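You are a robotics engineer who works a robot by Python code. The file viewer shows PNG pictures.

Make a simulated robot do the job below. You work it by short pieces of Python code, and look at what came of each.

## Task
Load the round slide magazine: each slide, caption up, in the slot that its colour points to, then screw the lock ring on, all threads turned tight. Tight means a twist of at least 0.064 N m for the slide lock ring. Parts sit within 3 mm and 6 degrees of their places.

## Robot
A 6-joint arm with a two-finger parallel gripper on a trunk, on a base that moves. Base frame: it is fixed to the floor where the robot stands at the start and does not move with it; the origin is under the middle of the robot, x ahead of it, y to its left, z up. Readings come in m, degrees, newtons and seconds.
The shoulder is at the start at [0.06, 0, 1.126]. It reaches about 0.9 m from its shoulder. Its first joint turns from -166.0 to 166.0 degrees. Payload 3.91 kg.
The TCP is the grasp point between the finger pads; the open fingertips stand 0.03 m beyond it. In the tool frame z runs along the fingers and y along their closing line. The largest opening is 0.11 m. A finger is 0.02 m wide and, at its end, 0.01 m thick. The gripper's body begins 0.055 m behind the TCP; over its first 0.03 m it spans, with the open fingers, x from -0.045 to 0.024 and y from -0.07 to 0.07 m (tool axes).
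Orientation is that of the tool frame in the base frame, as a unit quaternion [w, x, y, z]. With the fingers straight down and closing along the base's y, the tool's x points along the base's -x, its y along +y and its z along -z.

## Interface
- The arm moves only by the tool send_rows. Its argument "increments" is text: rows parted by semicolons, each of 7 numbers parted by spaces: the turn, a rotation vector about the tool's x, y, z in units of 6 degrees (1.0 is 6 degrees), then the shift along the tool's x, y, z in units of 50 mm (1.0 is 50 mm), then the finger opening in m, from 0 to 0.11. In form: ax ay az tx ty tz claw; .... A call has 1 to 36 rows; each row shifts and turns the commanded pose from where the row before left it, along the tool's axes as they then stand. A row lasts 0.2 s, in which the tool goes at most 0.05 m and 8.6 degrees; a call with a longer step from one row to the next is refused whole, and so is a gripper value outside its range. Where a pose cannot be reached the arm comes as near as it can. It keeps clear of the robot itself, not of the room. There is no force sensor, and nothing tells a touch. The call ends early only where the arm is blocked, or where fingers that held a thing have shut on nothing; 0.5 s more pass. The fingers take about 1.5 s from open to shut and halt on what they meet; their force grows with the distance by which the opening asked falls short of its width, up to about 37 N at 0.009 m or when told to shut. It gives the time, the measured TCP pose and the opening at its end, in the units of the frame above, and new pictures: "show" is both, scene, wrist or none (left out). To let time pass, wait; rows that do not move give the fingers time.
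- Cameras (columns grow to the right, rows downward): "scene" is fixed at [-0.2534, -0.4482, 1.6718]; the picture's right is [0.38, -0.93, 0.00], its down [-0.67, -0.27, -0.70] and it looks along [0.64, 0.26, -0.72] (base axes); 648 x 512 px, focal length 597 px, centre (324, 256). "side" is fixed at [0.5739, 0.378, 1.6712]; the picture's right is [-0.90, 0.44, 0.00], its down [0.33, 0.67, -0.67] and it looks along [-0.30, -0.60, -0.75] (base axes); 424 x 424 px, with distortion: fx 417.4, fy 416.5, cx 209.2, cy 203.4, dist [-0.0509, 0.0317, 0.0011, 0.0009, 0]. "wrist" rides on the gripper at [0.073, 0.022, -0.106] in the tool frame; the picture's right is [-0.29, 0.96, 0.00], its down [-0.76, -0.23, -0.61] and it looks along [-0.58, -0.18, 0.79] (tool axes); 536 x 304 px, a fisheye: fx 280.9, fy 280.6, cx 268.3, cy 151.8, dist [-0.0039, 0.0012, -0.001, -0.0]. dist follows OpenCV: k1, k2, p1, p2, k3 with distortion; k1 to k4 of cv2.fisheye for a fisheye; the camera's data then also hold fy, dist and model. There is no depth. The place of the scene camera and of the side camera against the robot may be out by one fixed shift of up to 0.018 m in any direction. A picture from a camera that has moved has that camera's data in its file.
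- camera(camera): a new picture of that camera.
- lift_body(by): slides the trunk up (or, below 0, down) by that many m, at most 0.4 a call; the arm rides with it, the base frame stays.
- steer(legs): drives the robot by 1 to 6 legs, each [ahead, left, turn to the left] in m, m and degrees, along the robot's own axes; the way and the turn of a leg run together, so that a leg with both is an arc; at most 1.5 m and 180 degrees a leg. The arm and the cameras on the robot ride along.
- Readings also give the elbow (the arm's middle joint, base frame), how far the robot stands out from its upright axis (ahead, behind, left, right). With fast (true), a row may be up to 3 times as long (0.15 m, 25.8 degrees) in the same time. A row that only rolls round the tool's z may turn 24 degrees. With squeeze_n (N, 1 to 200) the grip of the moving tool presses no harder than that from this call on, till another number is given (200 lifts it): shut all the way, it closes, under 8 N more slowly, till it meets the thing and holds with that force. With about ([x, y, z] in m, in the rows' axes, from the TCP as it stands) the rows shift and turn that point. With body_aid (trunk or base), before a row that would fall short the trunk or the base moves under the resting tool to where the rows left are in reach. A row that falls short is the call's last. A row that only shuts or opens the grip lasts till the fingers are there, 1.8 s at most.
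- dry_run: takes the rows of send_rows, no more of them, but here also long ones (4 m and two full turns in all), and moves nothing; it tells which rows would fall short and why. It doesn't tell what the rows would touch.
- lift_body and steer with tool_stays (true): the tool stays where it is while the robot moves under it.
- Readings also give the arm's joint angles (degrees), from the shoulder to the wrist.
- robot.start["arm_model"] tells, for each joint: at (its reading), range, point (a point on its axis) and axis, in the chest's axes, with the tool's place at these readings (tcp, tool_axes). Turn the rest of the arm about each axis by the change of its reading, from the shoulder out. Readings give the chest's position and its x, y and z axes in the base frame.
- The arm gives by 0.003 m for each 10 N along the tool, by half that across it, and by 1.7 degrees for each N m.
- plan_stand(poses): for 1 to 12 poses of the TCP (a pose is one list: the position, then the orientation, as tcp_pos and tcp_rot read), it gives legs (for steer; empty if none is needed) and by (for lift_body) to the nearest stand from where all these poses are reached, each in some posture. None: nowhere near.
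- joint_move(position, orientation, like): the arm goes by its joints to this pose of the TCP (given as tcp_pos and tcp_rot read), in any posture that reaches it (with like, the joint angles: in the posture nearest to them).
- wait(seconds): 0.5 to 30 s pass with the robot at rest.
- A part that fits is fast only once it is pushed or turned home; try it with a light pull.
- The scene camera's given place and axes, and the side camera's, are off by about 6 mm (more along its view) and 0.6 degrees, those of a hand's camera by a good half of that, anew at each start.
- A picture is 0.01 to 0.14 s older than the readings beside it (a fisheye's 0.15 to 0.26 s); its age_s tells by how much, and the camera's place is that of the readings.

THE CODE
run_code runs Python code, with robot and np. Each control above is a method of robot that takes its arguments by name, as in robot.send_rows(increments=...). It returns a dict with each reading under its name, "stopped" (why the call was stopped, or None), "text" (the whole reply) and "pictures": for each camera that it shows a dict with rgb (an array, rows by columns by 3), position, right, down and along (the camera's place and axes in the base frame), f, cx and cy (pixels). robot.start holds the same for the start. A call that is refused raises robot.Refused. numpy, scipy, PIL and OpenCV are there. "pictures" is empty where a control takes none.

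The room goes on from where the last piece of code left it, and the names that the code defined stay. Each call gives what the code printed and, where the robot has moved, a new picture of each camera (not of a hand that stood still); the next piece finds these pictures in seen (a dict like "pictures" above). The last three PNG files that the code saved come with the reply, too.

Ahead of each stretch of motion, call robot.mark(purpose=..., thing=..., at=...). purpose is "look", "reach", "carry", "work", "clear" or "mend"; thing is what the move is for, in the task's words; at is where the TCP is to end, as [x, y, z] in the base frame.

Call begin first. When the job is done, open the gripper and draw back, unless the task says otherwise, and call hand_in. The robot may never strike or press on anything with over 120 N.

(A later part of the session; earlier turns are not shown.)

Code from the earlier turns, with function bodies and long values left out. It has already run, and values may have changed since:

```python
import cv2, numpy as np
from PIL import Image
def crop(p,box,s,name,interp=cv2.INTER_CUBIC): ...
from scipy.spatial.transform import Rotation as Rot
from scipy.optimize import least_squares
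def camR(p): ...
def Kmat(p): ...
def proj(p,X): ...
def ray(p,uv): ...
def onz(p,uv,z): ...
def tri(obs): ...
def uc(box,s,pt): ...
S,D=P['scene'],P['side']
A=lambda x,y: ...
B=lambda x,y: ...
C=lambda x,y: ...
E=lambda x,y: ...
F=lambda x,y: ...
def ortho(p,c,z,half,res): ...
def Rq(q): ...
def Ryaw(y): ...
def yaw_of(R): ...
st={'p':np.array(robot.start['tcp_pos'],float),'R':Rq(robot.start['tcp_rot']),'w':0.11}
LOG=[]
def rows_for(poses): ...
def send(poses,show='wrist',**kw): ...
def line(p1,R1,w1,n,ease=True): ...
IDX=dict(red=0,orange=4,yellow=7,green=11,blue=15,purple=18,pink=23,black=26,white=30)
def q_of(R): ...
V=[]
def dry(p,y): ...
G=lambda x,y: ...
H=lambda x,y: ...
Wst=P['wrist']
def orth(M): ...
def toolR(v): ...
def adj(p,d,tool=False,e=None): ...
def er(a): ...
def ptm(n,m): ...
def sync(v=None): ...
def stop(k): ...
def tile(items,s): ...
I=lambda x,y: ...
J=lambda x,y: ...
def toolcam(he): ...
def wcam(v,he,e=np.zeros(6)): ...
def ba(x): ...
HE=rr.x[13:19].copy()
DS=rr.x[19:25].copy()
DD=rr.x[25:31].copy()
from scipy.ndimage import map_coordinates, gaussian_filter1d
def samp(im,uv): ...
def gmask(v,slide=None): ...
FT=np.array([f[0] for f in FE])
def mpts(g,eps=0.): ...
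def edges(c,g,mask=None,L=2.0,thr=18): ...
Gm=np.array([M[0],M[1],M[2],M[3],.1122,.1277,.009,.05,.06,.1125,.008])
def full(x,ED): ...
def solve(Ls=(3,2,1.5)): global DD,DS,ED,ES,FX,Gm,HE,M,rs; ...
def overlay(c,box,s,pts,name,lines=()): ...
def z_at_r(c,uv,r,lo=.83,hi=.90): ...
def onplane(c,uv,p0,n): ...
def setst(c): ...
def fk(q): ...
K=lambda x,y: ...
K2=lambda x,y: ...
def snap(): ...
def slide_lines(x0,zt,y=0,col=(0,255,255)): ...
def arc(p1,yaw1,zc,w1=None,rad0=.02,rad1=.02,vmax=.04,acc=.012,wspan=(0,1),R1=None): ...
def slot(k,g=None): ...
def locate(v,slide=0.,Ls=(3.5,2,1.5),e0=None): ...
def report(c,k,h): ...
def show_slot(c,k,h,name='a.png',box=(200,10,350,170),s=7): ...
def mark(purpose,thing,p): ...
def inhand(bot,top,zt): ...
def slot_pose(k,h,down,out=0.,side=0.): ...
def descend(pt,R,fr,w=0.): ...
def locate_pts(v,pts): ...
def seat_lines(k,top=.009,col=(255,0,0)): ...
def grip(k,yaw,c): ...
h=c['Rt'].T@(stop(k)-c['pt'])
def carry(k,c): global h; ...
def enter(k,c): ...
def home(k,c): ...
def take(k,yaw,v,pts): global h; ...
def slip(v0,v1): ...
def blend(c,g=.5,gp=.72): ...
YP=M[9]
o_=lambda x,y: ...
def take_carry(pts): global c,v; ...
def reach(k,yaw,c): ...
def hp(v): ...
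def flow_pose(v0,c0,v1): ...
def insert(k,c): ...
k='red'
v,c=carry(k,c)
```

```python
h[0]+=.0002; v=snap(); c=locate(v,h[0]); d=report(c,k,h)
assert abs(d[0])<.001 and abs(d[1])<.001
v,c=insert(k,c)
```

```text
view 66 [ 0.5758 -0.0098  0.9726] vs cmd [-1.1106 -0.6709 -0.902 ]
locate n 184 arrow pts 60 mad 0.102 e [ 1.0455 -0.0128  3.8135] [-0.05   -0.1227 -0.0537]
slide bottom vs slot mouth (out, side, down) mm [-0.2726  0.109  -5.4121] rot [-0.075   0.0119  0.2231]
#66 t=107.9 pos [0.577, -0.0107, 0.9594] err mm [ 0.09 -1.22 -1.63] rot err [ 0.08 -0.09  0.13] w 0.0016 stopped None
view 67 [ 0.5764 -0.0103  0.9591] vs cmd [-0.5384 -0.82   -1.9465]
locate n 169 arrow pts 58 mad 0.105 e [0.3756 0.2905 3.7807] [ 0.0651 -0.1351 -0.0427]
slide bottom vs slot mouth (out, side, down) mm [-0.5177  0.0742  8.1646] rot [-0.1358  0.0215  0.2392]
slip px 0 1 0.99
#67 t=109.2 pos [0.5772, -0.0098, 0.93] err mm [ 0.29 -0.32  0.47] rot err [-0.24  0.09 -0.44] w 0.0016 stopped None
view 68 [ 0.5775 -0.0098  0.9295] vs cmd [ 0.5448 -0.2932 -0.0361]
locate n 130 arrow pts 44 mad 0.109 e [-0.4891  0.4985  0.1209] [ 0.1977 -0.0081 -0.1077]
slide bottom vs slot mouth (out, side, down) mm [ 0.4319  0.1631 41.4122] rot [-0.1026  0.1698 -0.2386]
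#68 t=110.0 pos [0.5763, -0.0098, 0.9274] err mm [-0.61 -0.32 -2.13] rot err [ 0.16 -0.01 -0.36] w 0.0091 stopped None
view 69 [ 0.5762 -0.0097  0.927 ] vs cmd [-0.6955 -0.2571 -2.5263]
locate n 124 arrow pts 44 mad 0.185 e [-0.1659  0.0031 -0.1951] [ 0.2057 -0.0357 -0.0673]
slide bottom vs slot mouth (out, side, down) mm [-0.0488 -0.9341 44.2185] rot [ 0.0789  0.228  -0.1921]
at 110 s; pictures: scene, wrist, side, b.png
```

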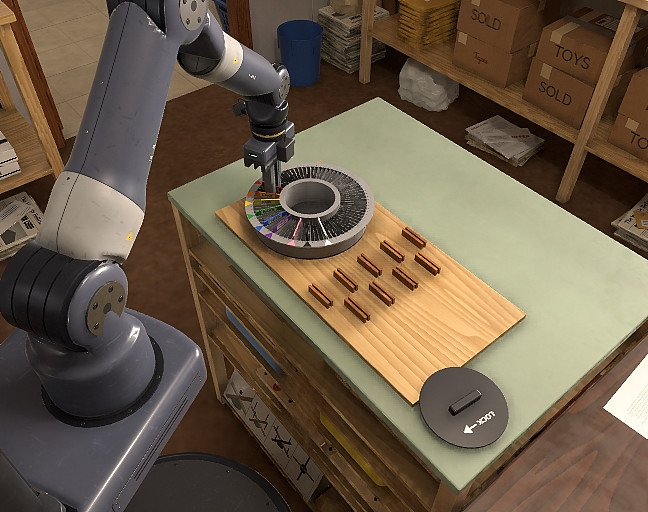

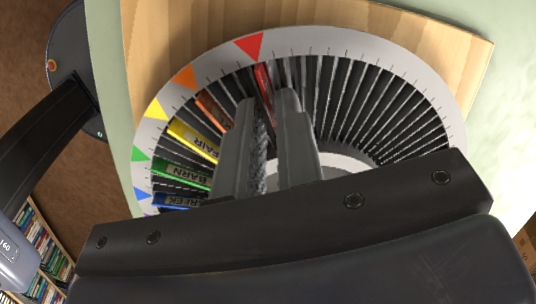

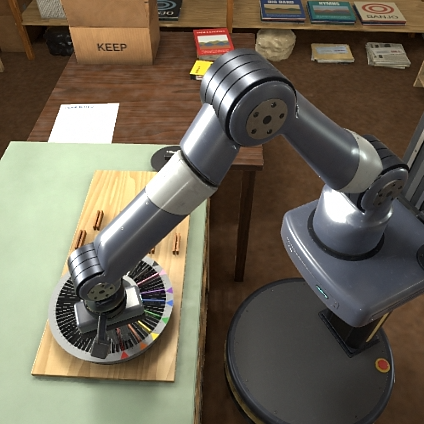

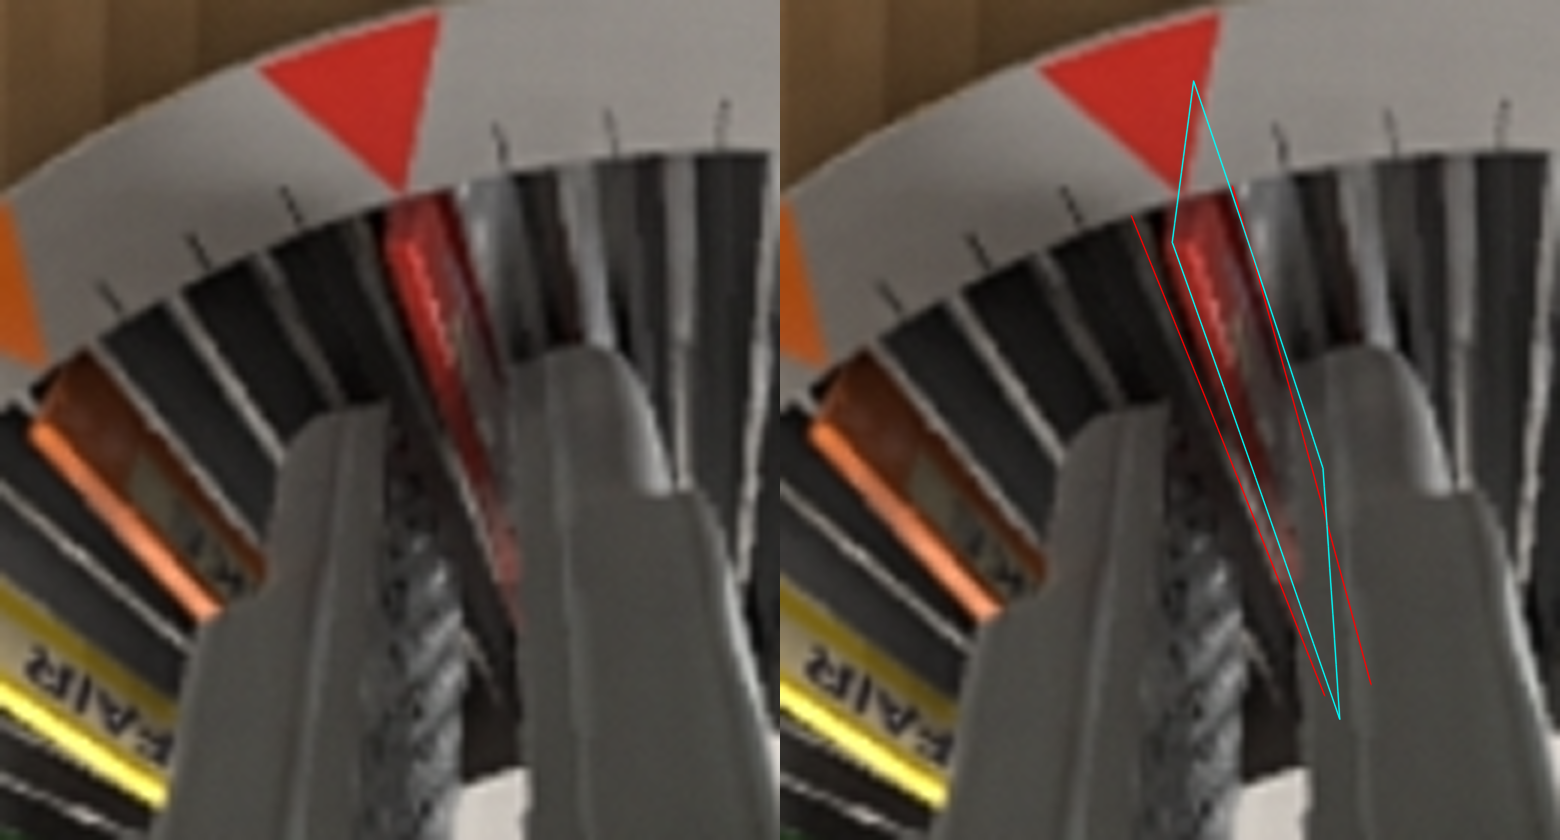

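```python
Sa=adj(S,DS); Da=adj(D,DD)
def circ_edges(c,g,L,mask=None,thr=12,step=5):
    a=np.radians(np.arange(0,360,step)); f=lambda a:np.c_[g[0]+g[3]*np.cos(a),g[1]+g[3]*np.sin(a),np.full(len(a),g[2])]
    uv=proj(c,f(a)); t=proj(c,f(a+1e-3))-uv; t/=np.linalg.norm(t,axis=1,keepdims=True); n=np.c_[-t[:,1],t[:,0]]
    hh,w=c['rgb'].shape[:2]; ok=(uv[:,0]>4)&(uv[:,0]<w-5)&(uv[:,1]>3)&(uv[:,1]<hh-5)
    if mask is not None: ok&=mask[np.clip(uv[:,1].round().astype(int),0,hh-1),np.clip(uv[:,0].round().astype(int),0,w-1)]==0
    s=np.arange(-L-1.5,L+1.51,.1); pr=np.mean([samp(c['rgb'],uv[:,None]+n[:,None]*s[None,:,None]+t[:,None]*k_) for k_ in(-.8,0,.8)],0)
    gr=np.linalg.norm(gaussian_filter1d(pr,5,axis=1,order=1),axis=2)*10; gr[:,np.abs(s)>L]=0; j=gr.argmax(1); ok&=(np.abs(s[j])<L-.15)&(gr.max(1)>thr)
    return a[ok],(uv+n*s[j][:,None])[ok],n[ok]
def circ_res(g,c,e):
    a,uv,n=e; return np.sum((proj(c,np.c_[g[0]+g[3]*np.cos(a),g[1]+g[3]*np.sin(a),np.full(len(a),g[2])])-uv)*n,1)
g=np.r_[tri([(Sa,E(533,470)),(Da,F(481,358))])[0]+[0,0,.003],.068]
c43=wcam(V[43],HE,V[43]['e'])
for L_ in(4,2,1.5):
    es=[(cc,circ_edges(cc,g,L_,m_)) for cc,m_ in((Sa,None),(Da,None))]
    o=least_squares(lambda g:np.concatenate([circ_res(g,cc,e)/.3 for cc,e in es]),g,loss='soft_l1',x_scale=.001); g=o.x
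print(g,np.median(np.abs(o.fun))*.3); RG=g.copy()
print('arrow',tri([(Sa,E(563,678)),(Da,F(618,254))]))
base=onz(Sa,[E(388,492),E(437,549),E(676,397)],g[2]+.001); print('bar base',base-g[:3])
for z in(.012,.015,.018,.02):
    tp=onz(Sa,[E(412,457),E(456,508),E(689,354),E(648,311)],g[2]+.001+z); print(z,(tp.mean(0)-g[:3])*1e3,np.linalg.norm(tp[0]-tp[1]),np.linalg.norm(tp[2]-tp[1]),np.degrees(np.arctan2(*(tp[0]+tp[1]-tp[2]-tp[3])[[1,0]])))
print(np.degrees(np.arctan2(*(base[1]-base[2])[[1,0]])))
print(LOG[-1]['text'])
crop(V[43],(10,190,100,265),12,'a.png'); crop(V[11],(430,0,520,75),12,'b.png')
```

```text
[ 0.2671 -0.4771  0.8485  0.0679] 0.4152700063282417
arrow (array([ 0.2283, -0.4925,  0.8485]), [array([ 0.34, -0.21]), array([0.17, 0.1 ])])
bar base [[-0.0172  0.02    0.001 ]
 [-0.0246  0.0098  0.001 ]
 [ 0.0193 -0.0214  0.001 ]]
0.012 [ 1.6058 -1.8318 13.    ] 0.011192919500119572 0.05296811348368833 144.9612311409295
0.015 [-0.3613 -1.7436 16.    ] 0.011150906869926763 0.05276929763731567 144.96123114092956
0.018 [-2.3285 -1.6554 19.    ] 0.011108894239734062 0.05257048179094298 144.9612311409295
0.02 [-3.6399 -1.5966 21.    ] 0.011080885819605528 0.05243793789336123 144.96123114092956
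144.59624642203752
clock: 110.0
tcp_pos: [0.5763, -0.0098, 0.9274]
tcp_rot: [-0.001, 0.742, 0.67, -0.001]
width: 0.0091
joint angles: [1.1, 53.2, 0.0, 75.9, 0.0, 51.0, 94.7]
elbow: [0.3337, -0.0048, 1.3689]
joints allow a turn about the tool's z of: [70.0, -260.0]
trunk travel left (down, up): [-0.566, 0.024]
robot x, y, heading: [0.0011, 0.0022, 0.0]
stands out: [0.634, 0.296, 0.296, 0.296]
chest position: [0.002, -0.0001, 1.1259]
chest axes: [[1.0, 0.0, -0.0009], [0.0, 1.0, -0.0005], [0.0009, 0.0005, 1.0]]
at 110 s; pictures: a.png, b.png
```

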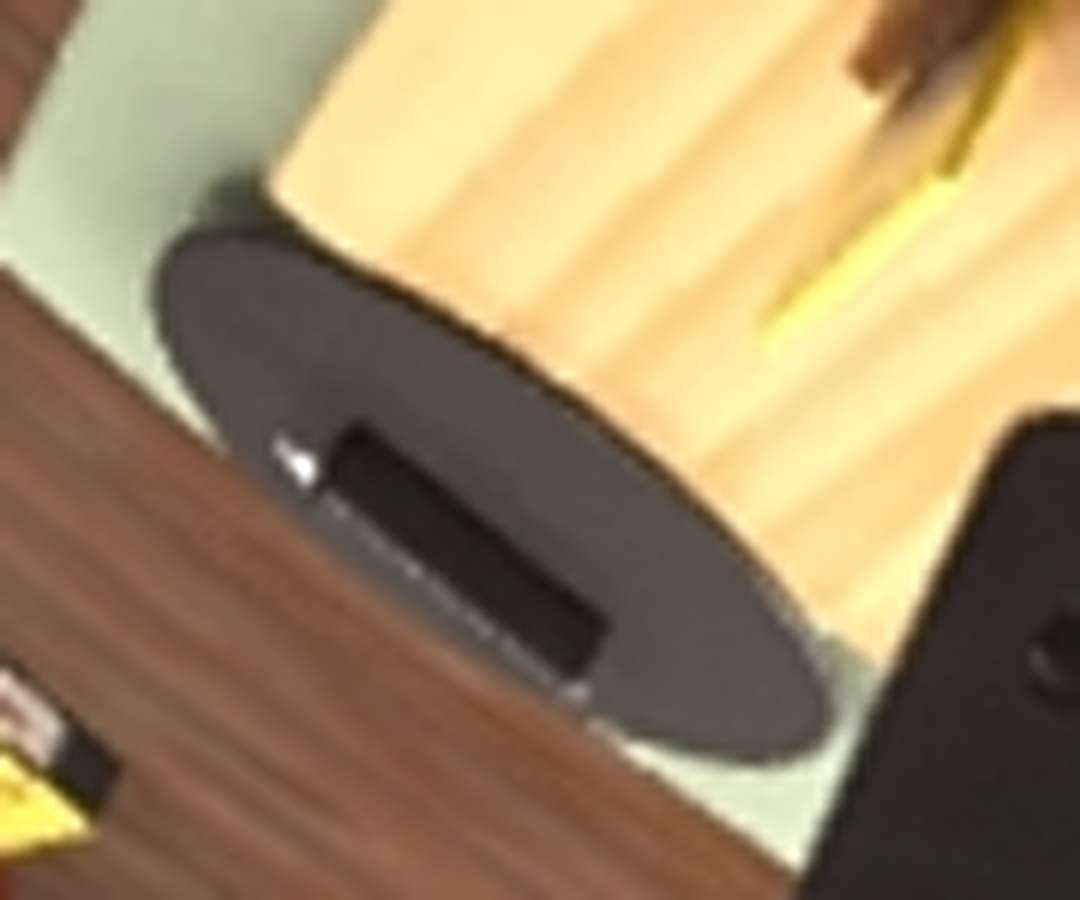

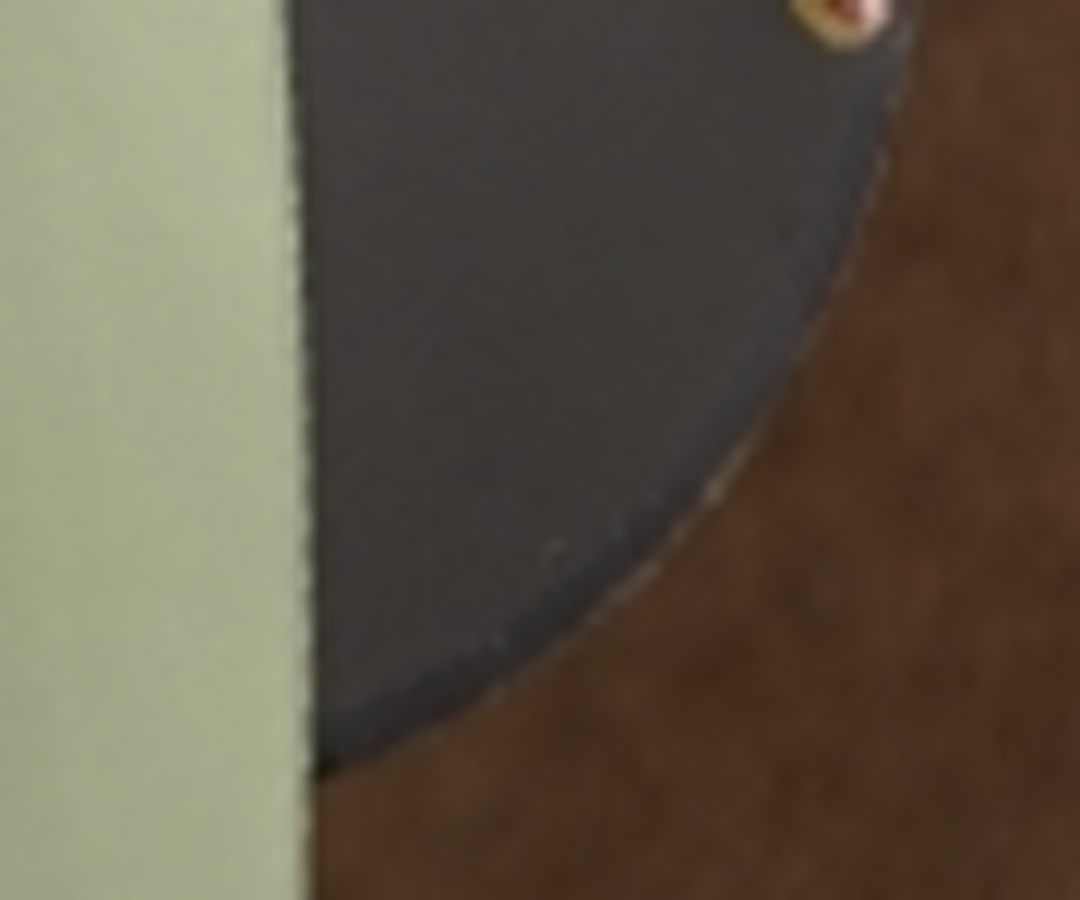

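```python
setst(c); mark('reach','slide lock ring',[RG[0],RG[1],.884])
send(arc([RG[0],RG[1]-.001,.93],144.8,.985,w1=.04,rad0=.04,rad1=.05,wspan=(.08,.7),vmax=.048),show=None); v=snap(); c=wcam(v,HE)
a_=np.radians(np.arange(0,360,5))
_=overlay(c,(130,0,410,215),5,np.c_[RG[0]+RG[3]*np.cos(a_),RG[1]+RG[3]*np.sin(a_),np.full(72,RG[2])],'a.png')
sc=robot.camera(camera='scene')['pictures']['scene']; sd_=robot.camera(camera='side')['pictures']['side']
Sa['rgb']=sc['rgb']; Da['rgb']=sd_['rgb']; SEAT=sum([seat_lines(kk,.008,(0,255,255)) for kk in IDX],[])
Image.fromarray(np.hstack([overlay(Da,(100,245,180,365),8,[],None),overlay(Da,(100,245,180,365),8,[],None,SEAT)])).save('b.png')
Image.fromarray(np.hstack([overlay(Sa,(240,170,340,255),8,[],None),overlay(Sa,(240,170,340,255),8,[],None,SEAT)])).save('c.png')
```

```text
#69 t=114.4 pos [0.2679, -0.478, 0.9323] err mm [0.81 0.11 2.3 ] rot err [ 0.58 -0.06 -0.03] w 0.0401 stopped None
view 70 [ 0.2677 -0.4778  0.9324] vs cmd [0.5633 0.2969 2.3743]
at 114 s; pictures: scene, wrist, side, a.png, b.png, c.png
```

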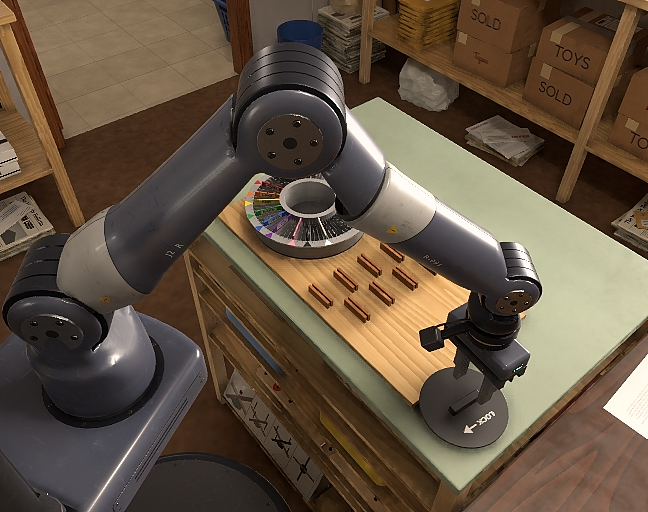

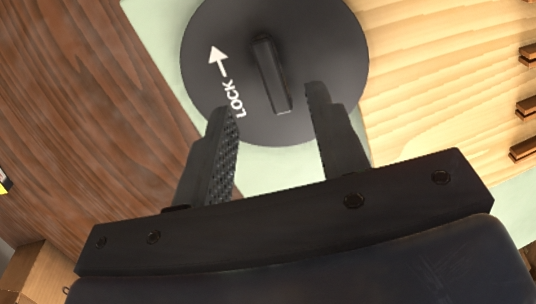

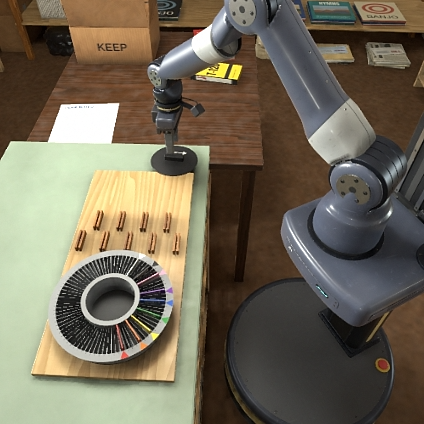

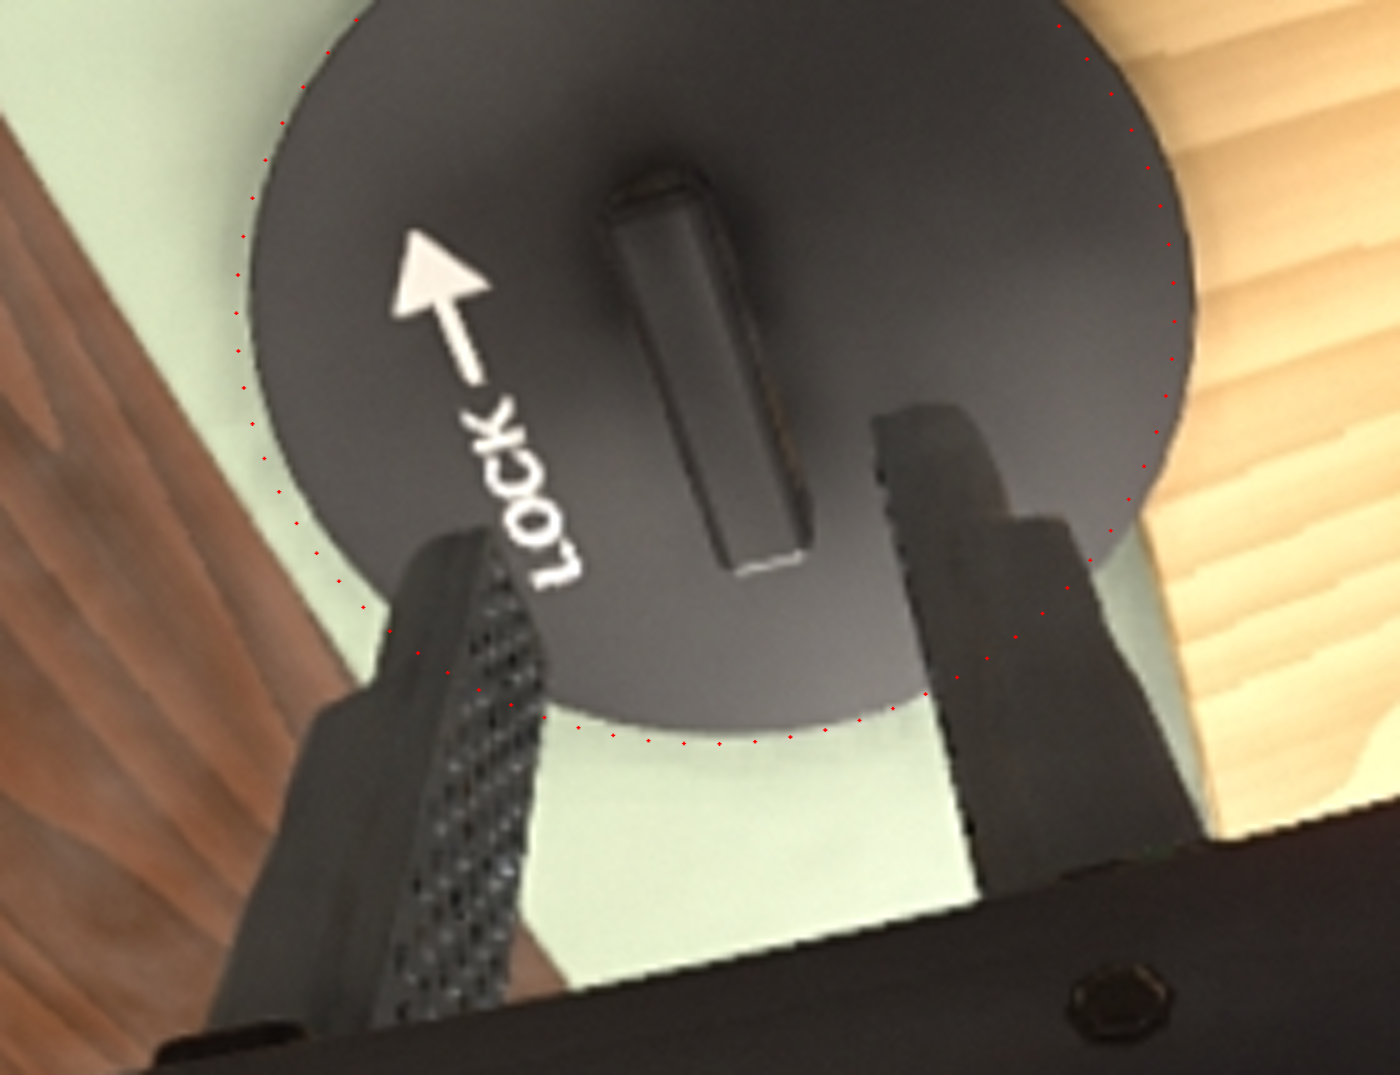

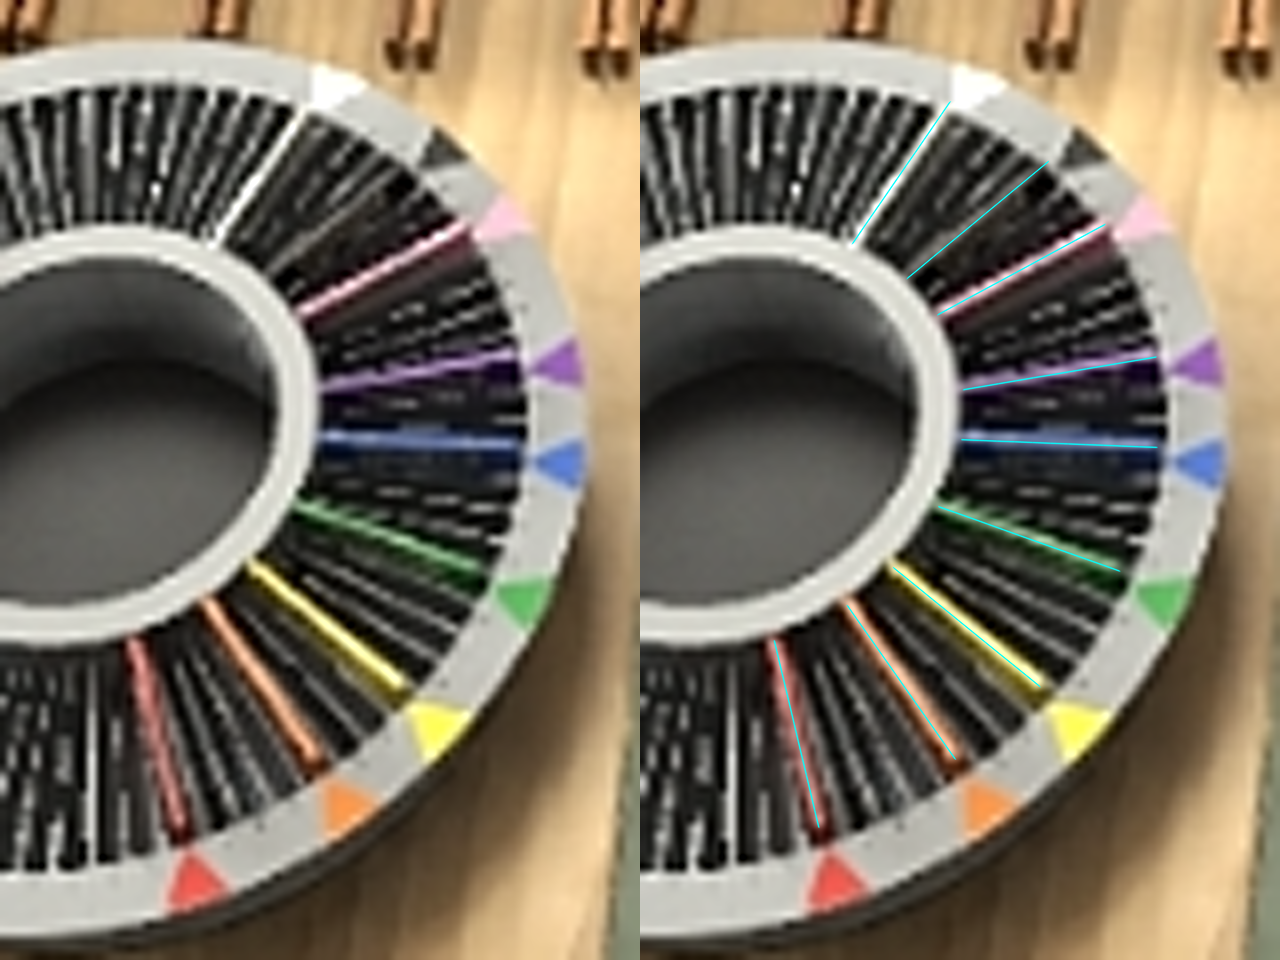

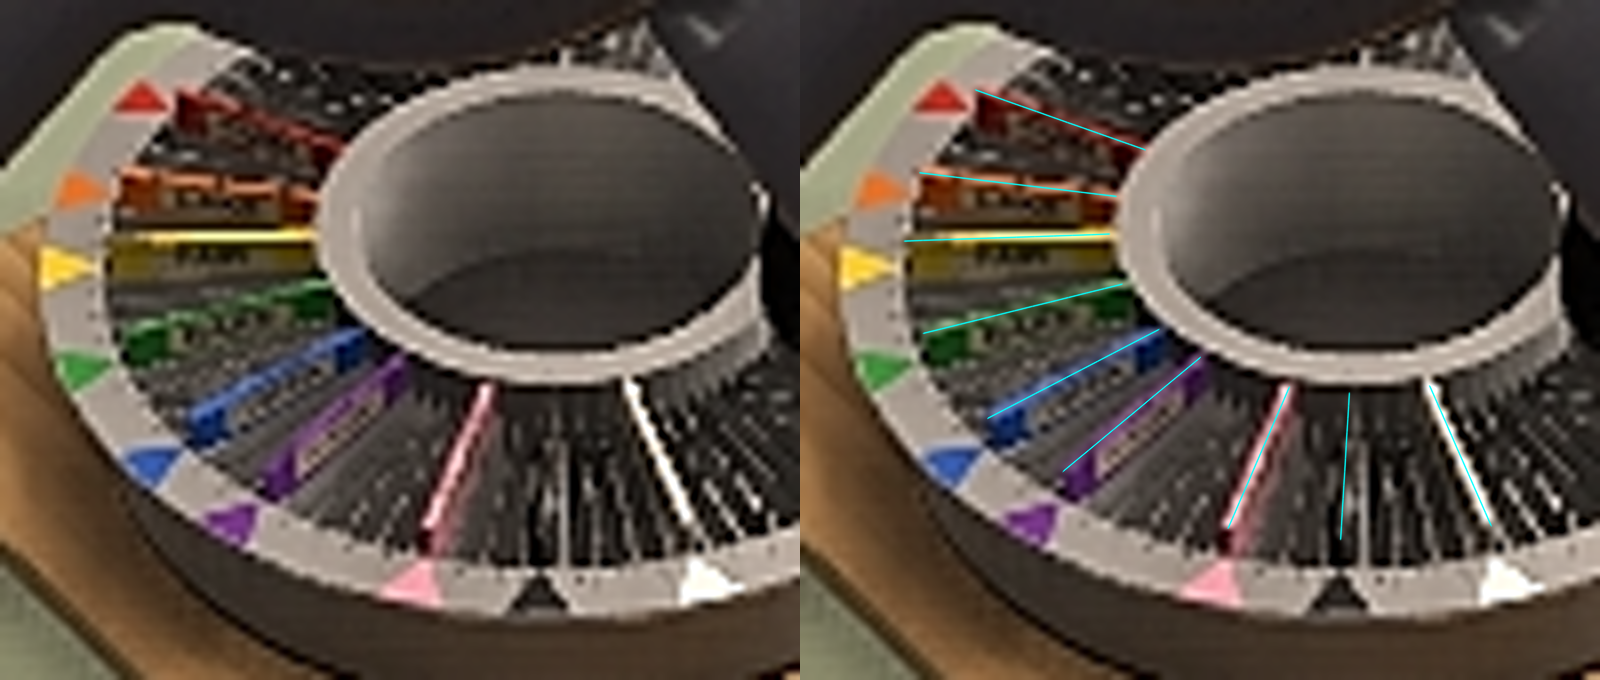

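```python
def disc_pts(g,a,cam,th):
    R=Rot.from_rotvec([g[4],g[5],0]).as_matrix(); u=np.c_[np.cos(a),np.sin(a),0*a]@R.T; X=g[:3]+g[3]*u
    vis=np.sum((cam['position']-X)*u,1)>0; return X-np.outer(vis*th,R[:,2])
def disc_edges(c,g,L,th,mask=None,thr=12,step=4):
    a=np.radians(np.arange(0,360,step)); uv=proj(c,disc_pts(g,a,c,th)); t=proj(c,disc_pts(g,a+1e-5,c,th))-uv; t/=np.linalg.norm(t,axis=1,keepdims=True); n=np.c_[-t[:,1],t[:,0]]
    hh,w=c['rgb'].shape[:2]; ok=(uv[:,0]>4)&(uv[:,0]<w-5)&(uv[:,1]>3)&(uv[:,1]<hh-5)
    if mask is not None: ok&=mask[np.clip(uv[:,1].round().astype(int),0,hh-1),np.clip(uv[:,0].round().astype(int),0,w-1)]==0
    s=np.arange(-L-1.5,L+1.51,.1); pr=np.mean([samp(c['rgb'],uv[:,None]+n[:,None]*s[None,:,None]+t[:,None]*k_) for k_ in(-.8,0,.8)],0)
    gr=np.linalg.norm(gaussian_filter1d(pr,5,axis=1,order=1),axis=2)*10; gr[:,np.abs(s)>L]=0; j=gr.argmax(1); ok&=(np.abs(s[j])<L-.15)&(gr.max(1)>thr)
    return a[ok],(uv+n*s[j][:,None])[ok],n[ok]
def disc_res(g,c,e,th): return np.sum((proj(c,disc_pts(g,e[0],c,th))-e[1])*e[2],1)
S0=adj(S,DS); D0=adj(D,DD); cst=wcam(dict(Wst,tcp=np.array(robot.start['tcp_pos'])),HE)
x=np.r_[RG,0,0,.003,np.zeros(8)]
def sh(cc,d): q=dict(cc); q['cx']=cc['cx']+d[0]; q['cy']=cc['cy']+d[1]; return q
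cl=lambda x:[c,sh(S0,x[7:9]),sh(D0,x[9:11]),sh(c43,x[11:13]),sh(cst,x[13:15])]
for L_ in(6,3,2,1.5):
    es=[disc_edges(cc,x[:6],L_ if i==0 else min(L_,2.5),x[6],gmask(v) if i==0 else None) for i,cc in enumerate(cl(x))]
    o=least_squares(lambda x:np.concatenate([disc_res(x[:6],cc,e,x[6])/.2 for cc,e in zip(cl(x),es)]+[x[7:]/.7,[(x[6]-.003)/.002]]),x,loss='soft_l1',x_scale='jac'); x=o.x
print(x,np.degrees(x[4:6]),np.median(np.abs(o.fun))*.2,np.sqrt(np.diag(np.linalg.inv(o.jac.T@o.jac)))[:7])
RD=x[:7].copy(); Rn=Rot.from_rotvec([x[4],x[5],0]).as_matrix()[:,2]
for hb in(.012,.014,.016,.018):
    tp=np.array([onplane(c,J(*u),RD[:3]+Rn*hb,Rn) for u in[(606,222),(697,192),(811,553),(728,577)]]); print(hb,(tp.mean(0)-RD[:3]-Rn*hb)*1e3,np.linalg.norm(tp[0]-tp[1]),np.linalg.norm(tp[2]-tp[1]),np.degrees(np.arctan2(*(tp[0]+tp[1]-tp[2]-tp[3])[[1,0]])))
ar=np.array([onplane(c,J(*u),RD[:3],Rn) for u in[(412,227),(476,384)]]); print(np.degrees(np.arctan2(*(ar[0]-ar[1])[[1,0]])))
_=overlay(c,(130,0,410,215),5,disc_pts(RD,a_,c,RD[6]),'a.png')
```

```text
[ 0.2669 -0.4743  0.8511  0.0675  0.0412 -0.0238  0.0014  1.8263  1.1551 -0.2774 -0.1032  0.2511  0.0946 -0.3386  0.3271] [ 2.3598 -1.3665] 0.12380199486428156 [0.0001 0.0001 0.0003 0.0001 0.0019 0.0012 0.0003]
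0.012 [ 1.2284 -1.2328 -0.0215] 0.012079035805239655 0.05416619631094446 144.79594103166076
0.014 [ 0.754  -0.4947 -0.0024] 0.011937971463254727 0.05353361942619713 144.7959410316608
0.016 [0.2795 0.2434 0.0167] 0.011796907121269757 0.05290104254144968 144.7959410316608
0.018 [-0.195   0.9816  0.0358] 0.011655842779284843 0.05226846565670236 144.7959410316608
144.71800257767282
at 114 s; pictures: a.png
```

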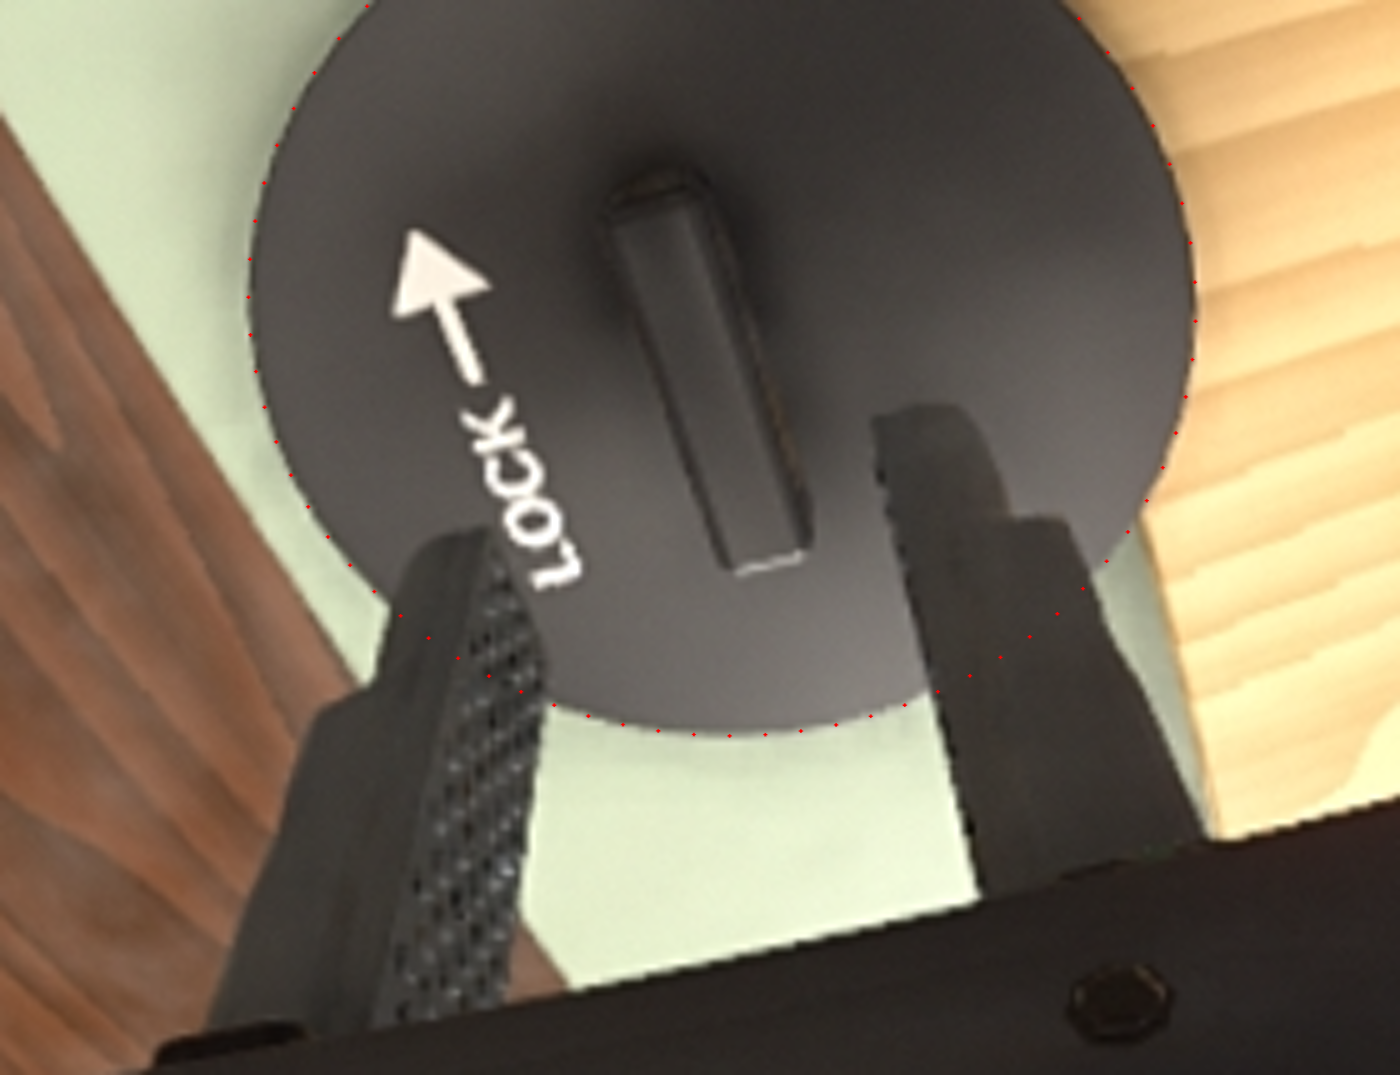

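```python
setst(c); Rr=Rot.from_rotvec([RD[4],RD[5],0]).as_matrix()@Ryaw(144.75); g=RD[:3]+Rn*(.0297+.0035)
send(line(g,Rr,.028,5),show=None); v=snap(); c=wcam(v,HE)
def ring_in_tool(v,g0,Ls=(5,2.5,1.5),tilt_sd=.01,thr=10):
    T=toolcam(HE); T['rgb']=v['rgb']; g=g0.copy(); m=gmask(v)
    for L_ in Ls:
        e=disc_edges(T,g,L_,0,m,thr=thr,step=2)
        o=least_squares(lambda g:np.r_[disc_res(g,T,e,0)/.2,(g[3]-RD[3])/.00002,g[4:6]/tilt_sd],g,loss='cauchy',x_scale=.001); g=o.x
    print('ring in tool mm',g[:3]*1e3,'tilt',np.degrees(g[4:6]),'n',len(e[0]),'mad',round(np.median(np.abs(o.fun))*.2,3)); return g,T
gt,T=ring_in_tool(v,np.array([0,0,.0332,RD[3],0,0]))
_=overlay(T,(110,0,430,215),4.5,disc_pts(gt,a_,T,0),'a.png')
```

```text
#70 t=115.8 pos [0.2665, -0.4762, 0.8827] err mm [ 0.34 -0.52 -1.55] rot err [ 0.1   0.23 -0.08] w 0.0287 stopped None
view 71 [ 0.2664 -0.4757  0.8836] vs cmd [ 0.2829 -0.0453 -0.6304]
ring in tool mm [-0.8808 -1.6386 34.0977] tilt [-0.0278 -0.2154] n 89 mad 0.097
at 116 s; pictures: scene, wrist, side, a.png
```

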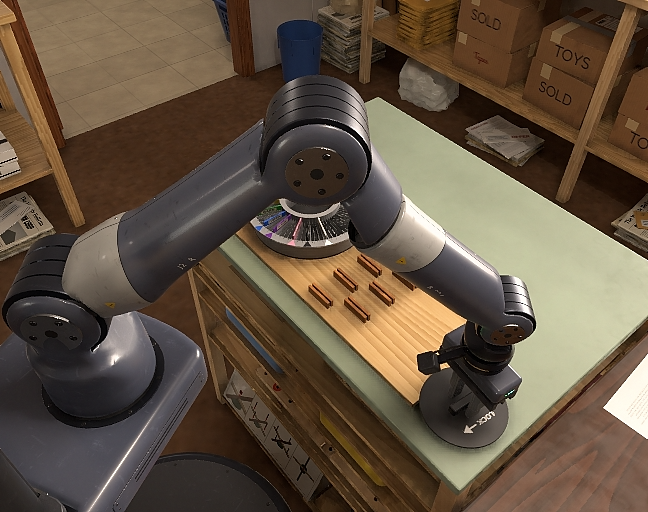

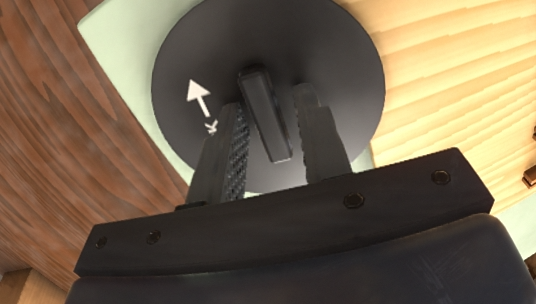

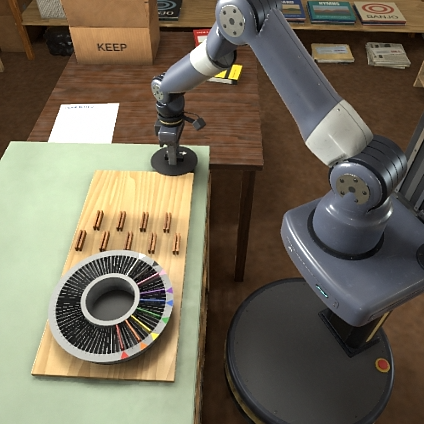

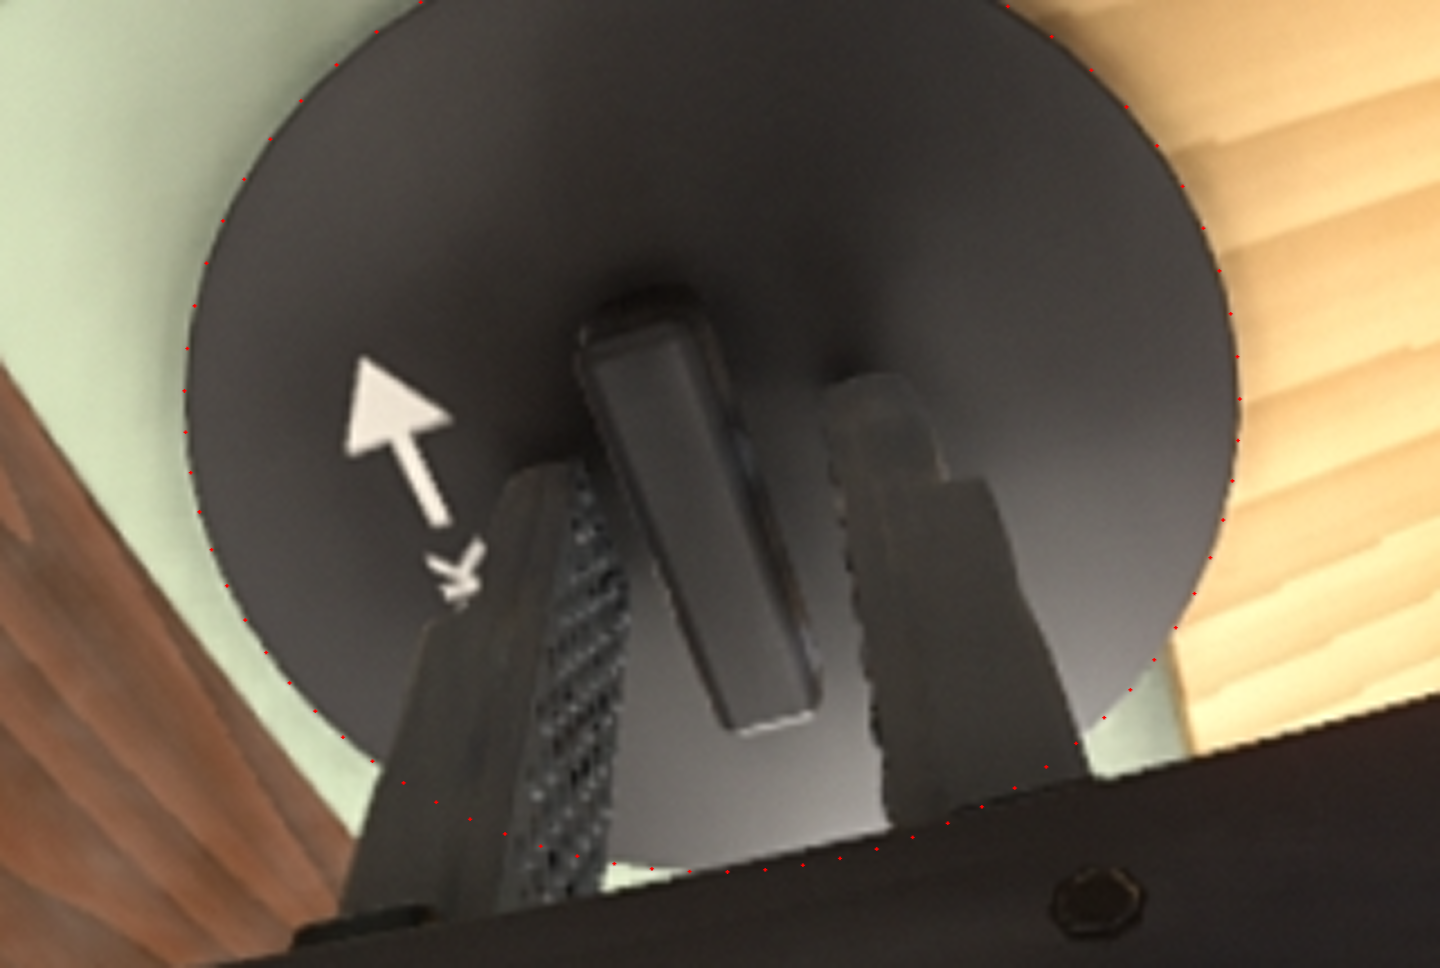

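```python
g=st['p']+st['R']@np.array([-.0007,-.0013,.0003])
send([(g,st['R'],.022),(g,st['R'],0.)],show=None,squeeze_n=20); v=snap(); c=wcam(v,HE)
gt,T=ring_in_tool(v,gt)
_=overlay(T,(110,0,430,215),4.5,disc_pts(gt,a_,T,0),'a.png')
```

```text
#71 t=117.3 pos [0.2661, -0.4767, 0.8842] err mm [0.11 0.43 0.32] rot err [-0.37  0.26 -0.33] w 0.0129 stopped None
view 72 [ 0.2663 -0.477   0.8839] vs cmd [0.3092 0.1388 0.0523]
ring in tool mm [-0.6585  0.2736 32.1792] tilt [0.2258 0.1857] n 98 mad 0.095
at 117 s; pictures: scene, wrist, side, a.png
```

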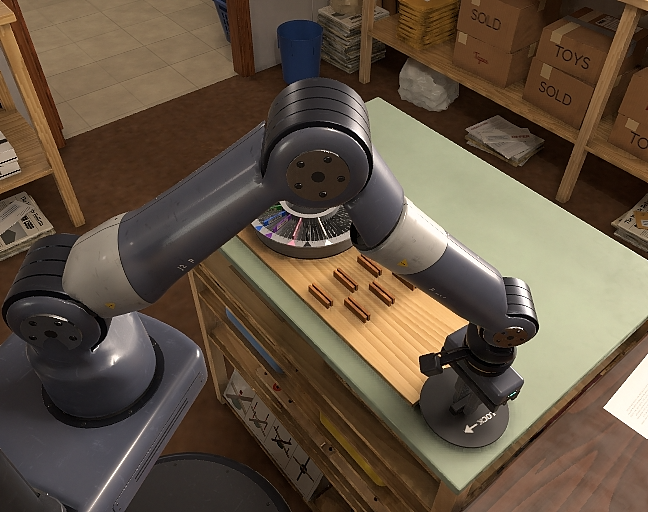

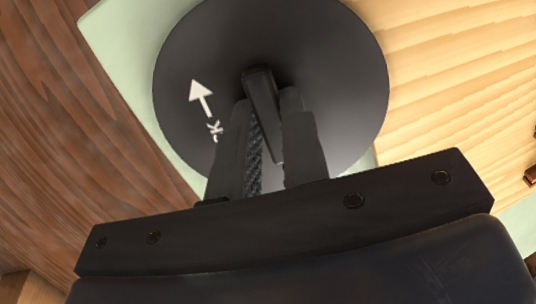

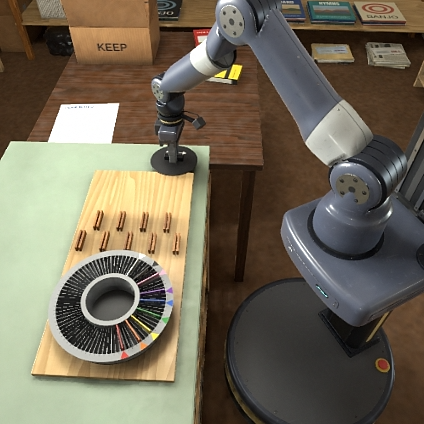

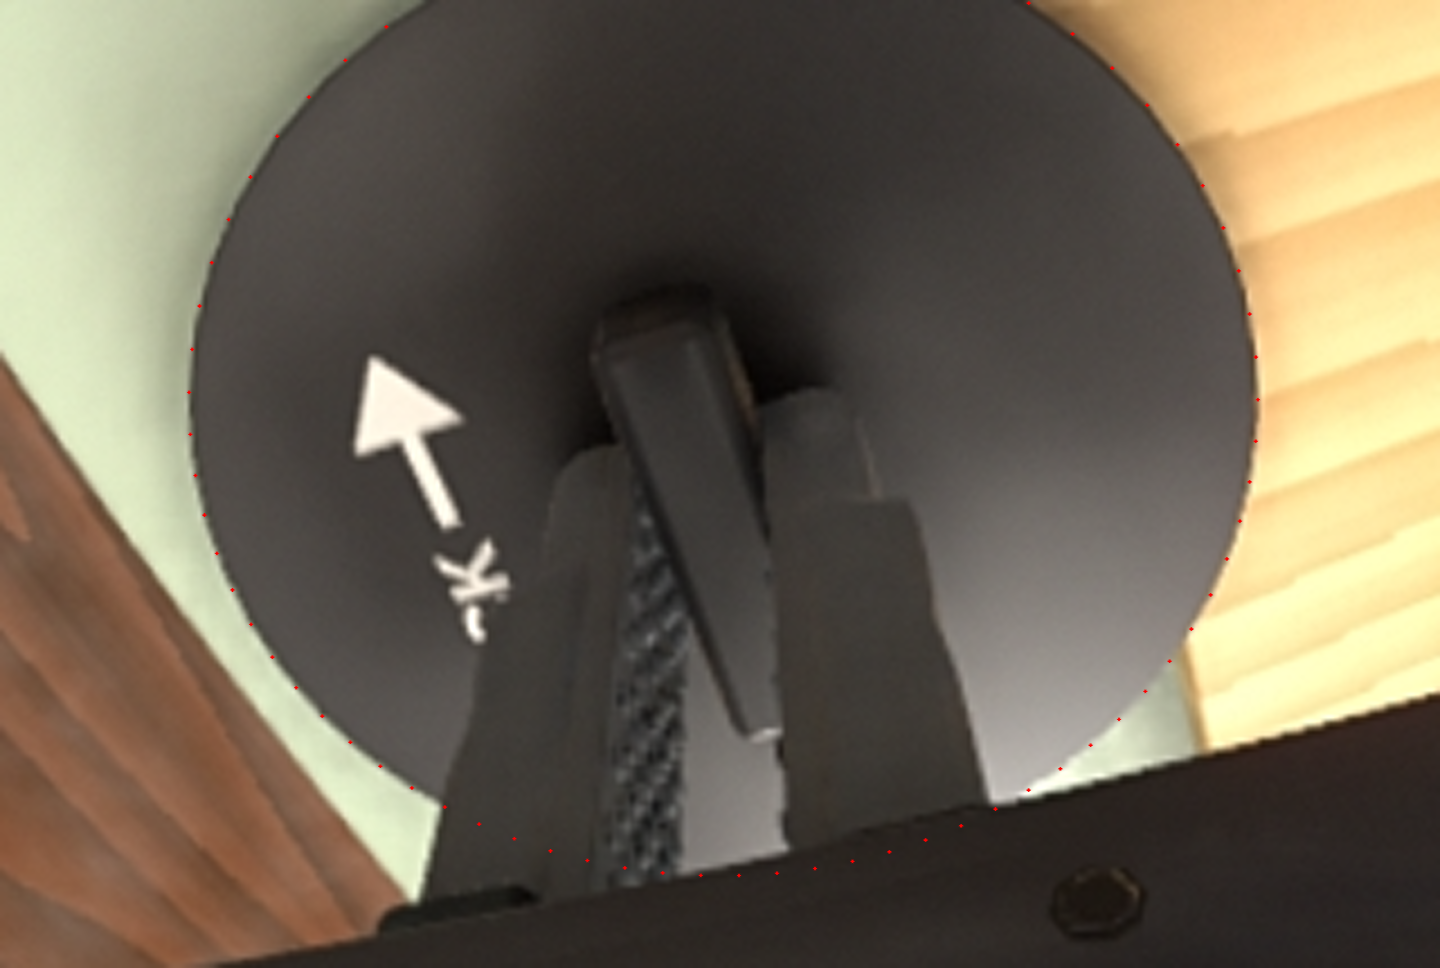

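```python
ZH=Gm[2]+Gm[6]
def ring_pose(yaw,top,off=(0,0)):
    R=Ryaw(yaw); return np.r_[Gm[0]+off[0],Gm[1]+off[1],ZH+top]-R@gt[:3],R
setst(c); pt,R=ring_pose(315,.021); path=arc(pt,315,.992,rad0=.055,rad1=.025,vmax=.048); print(len(path))
t=robot.dry_run(increments=rows_for(path))['text']; print(t)
assert 'every row is in reach' in t
mark('carry','slide lock ring',ring_pose(315,.008)[0])
r=send(path,show=None); v=snap(); print(r['text'])
_g=gmask
def gmask(v,slide=None):
    if slide=='ring':
        m=_g(v); T=toolcam(HE); g=gt.copy(); g[3]+=.003
        cv2.fillConvexPoly(m,cv2.convexHull(proj(T,disc_pts(g,a_,T,0)).round().astype(np.int32)),1); return m
    return _g(v,slide)
c=locate(v,'ring'); g2,T=ring_in_tool(v,gt,Ls=(2,1.5))
def ring_rep(c,g):
    p=c['pt']+c['Rt']@g[:3]-np.r_[Gm[:2],ZH]; n=-c['Rt']@Rot.from_rotvec([g[4],g[5],0]).as_matrix()[:,2]
    print('ring top vs hub top mm',p*1e3,'lean',np.degrees(n[:2]),'yaw',round(yaw_of(c['Rt']),2)); return p
ring_rep(c,gt)
_=overlay(c,(80,0,480,225),3.6,np.vstack([mpts(Gm)[FT!='hin'],c['pt']+disc_pts(gt,a_,T,0)@c['Rt'].T]),'a.png')
```

```text
27
every row is in reach
#72 t=123.7 pos [0.568, -0.0953, 0.9579] err mm [-0.65 -0.63 -2.05] rot err [-0.17  0.19  0.03] w 0.0129 stopped None
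view 73 [ 0.568  -0.0953  0.9575] vs cmd [-0.6806 -0.61   -2.4309]
clock: 123.7
tcp_pos: [0.568, -0.0953, 0.9579]
tcp_rot: [0.002, 0.924, -0.383, 0.001]
width: 0.0129
joint angles: [10.5, 50.0, 0.0, 75.3, -0.4, 54.6, -145.2]
elbow: [0.3146, -0.0488, 1.3812]
joints allow a turn about the tool's z of: [310.0, -20.0]
trunk travel left (down, up): [-0.566, 0.024]
robot x, y, heading: [0.0011, 0.0022, 0.0]
stands out: [0.625, 0.296, 0.296, 0.296]
chest position: [0.0007, 0.0012, 1.1248]
chest axes: [[1.0, 0.0, -0.001], [0.0, 1.0, -0.0002], [0.001, 0.0002, 1.0]]
locate n 90 arrow pts 29 mad 0.113 e [1.6604 0.2095 0.3759] [-0.0343  0.0106 -0.0646]
ring in tool mm [-0.6768  0.1044 32.2233] tilt [-0.2848 -0.7122] n 81 mad 0.264
ring top vs hub top mm [ 0.9532 -0.6469 18.9444] lean [-0.2421  0.4155] yaw 314.8
at 124 s; pictures: scene, wrist, side, a.png
```

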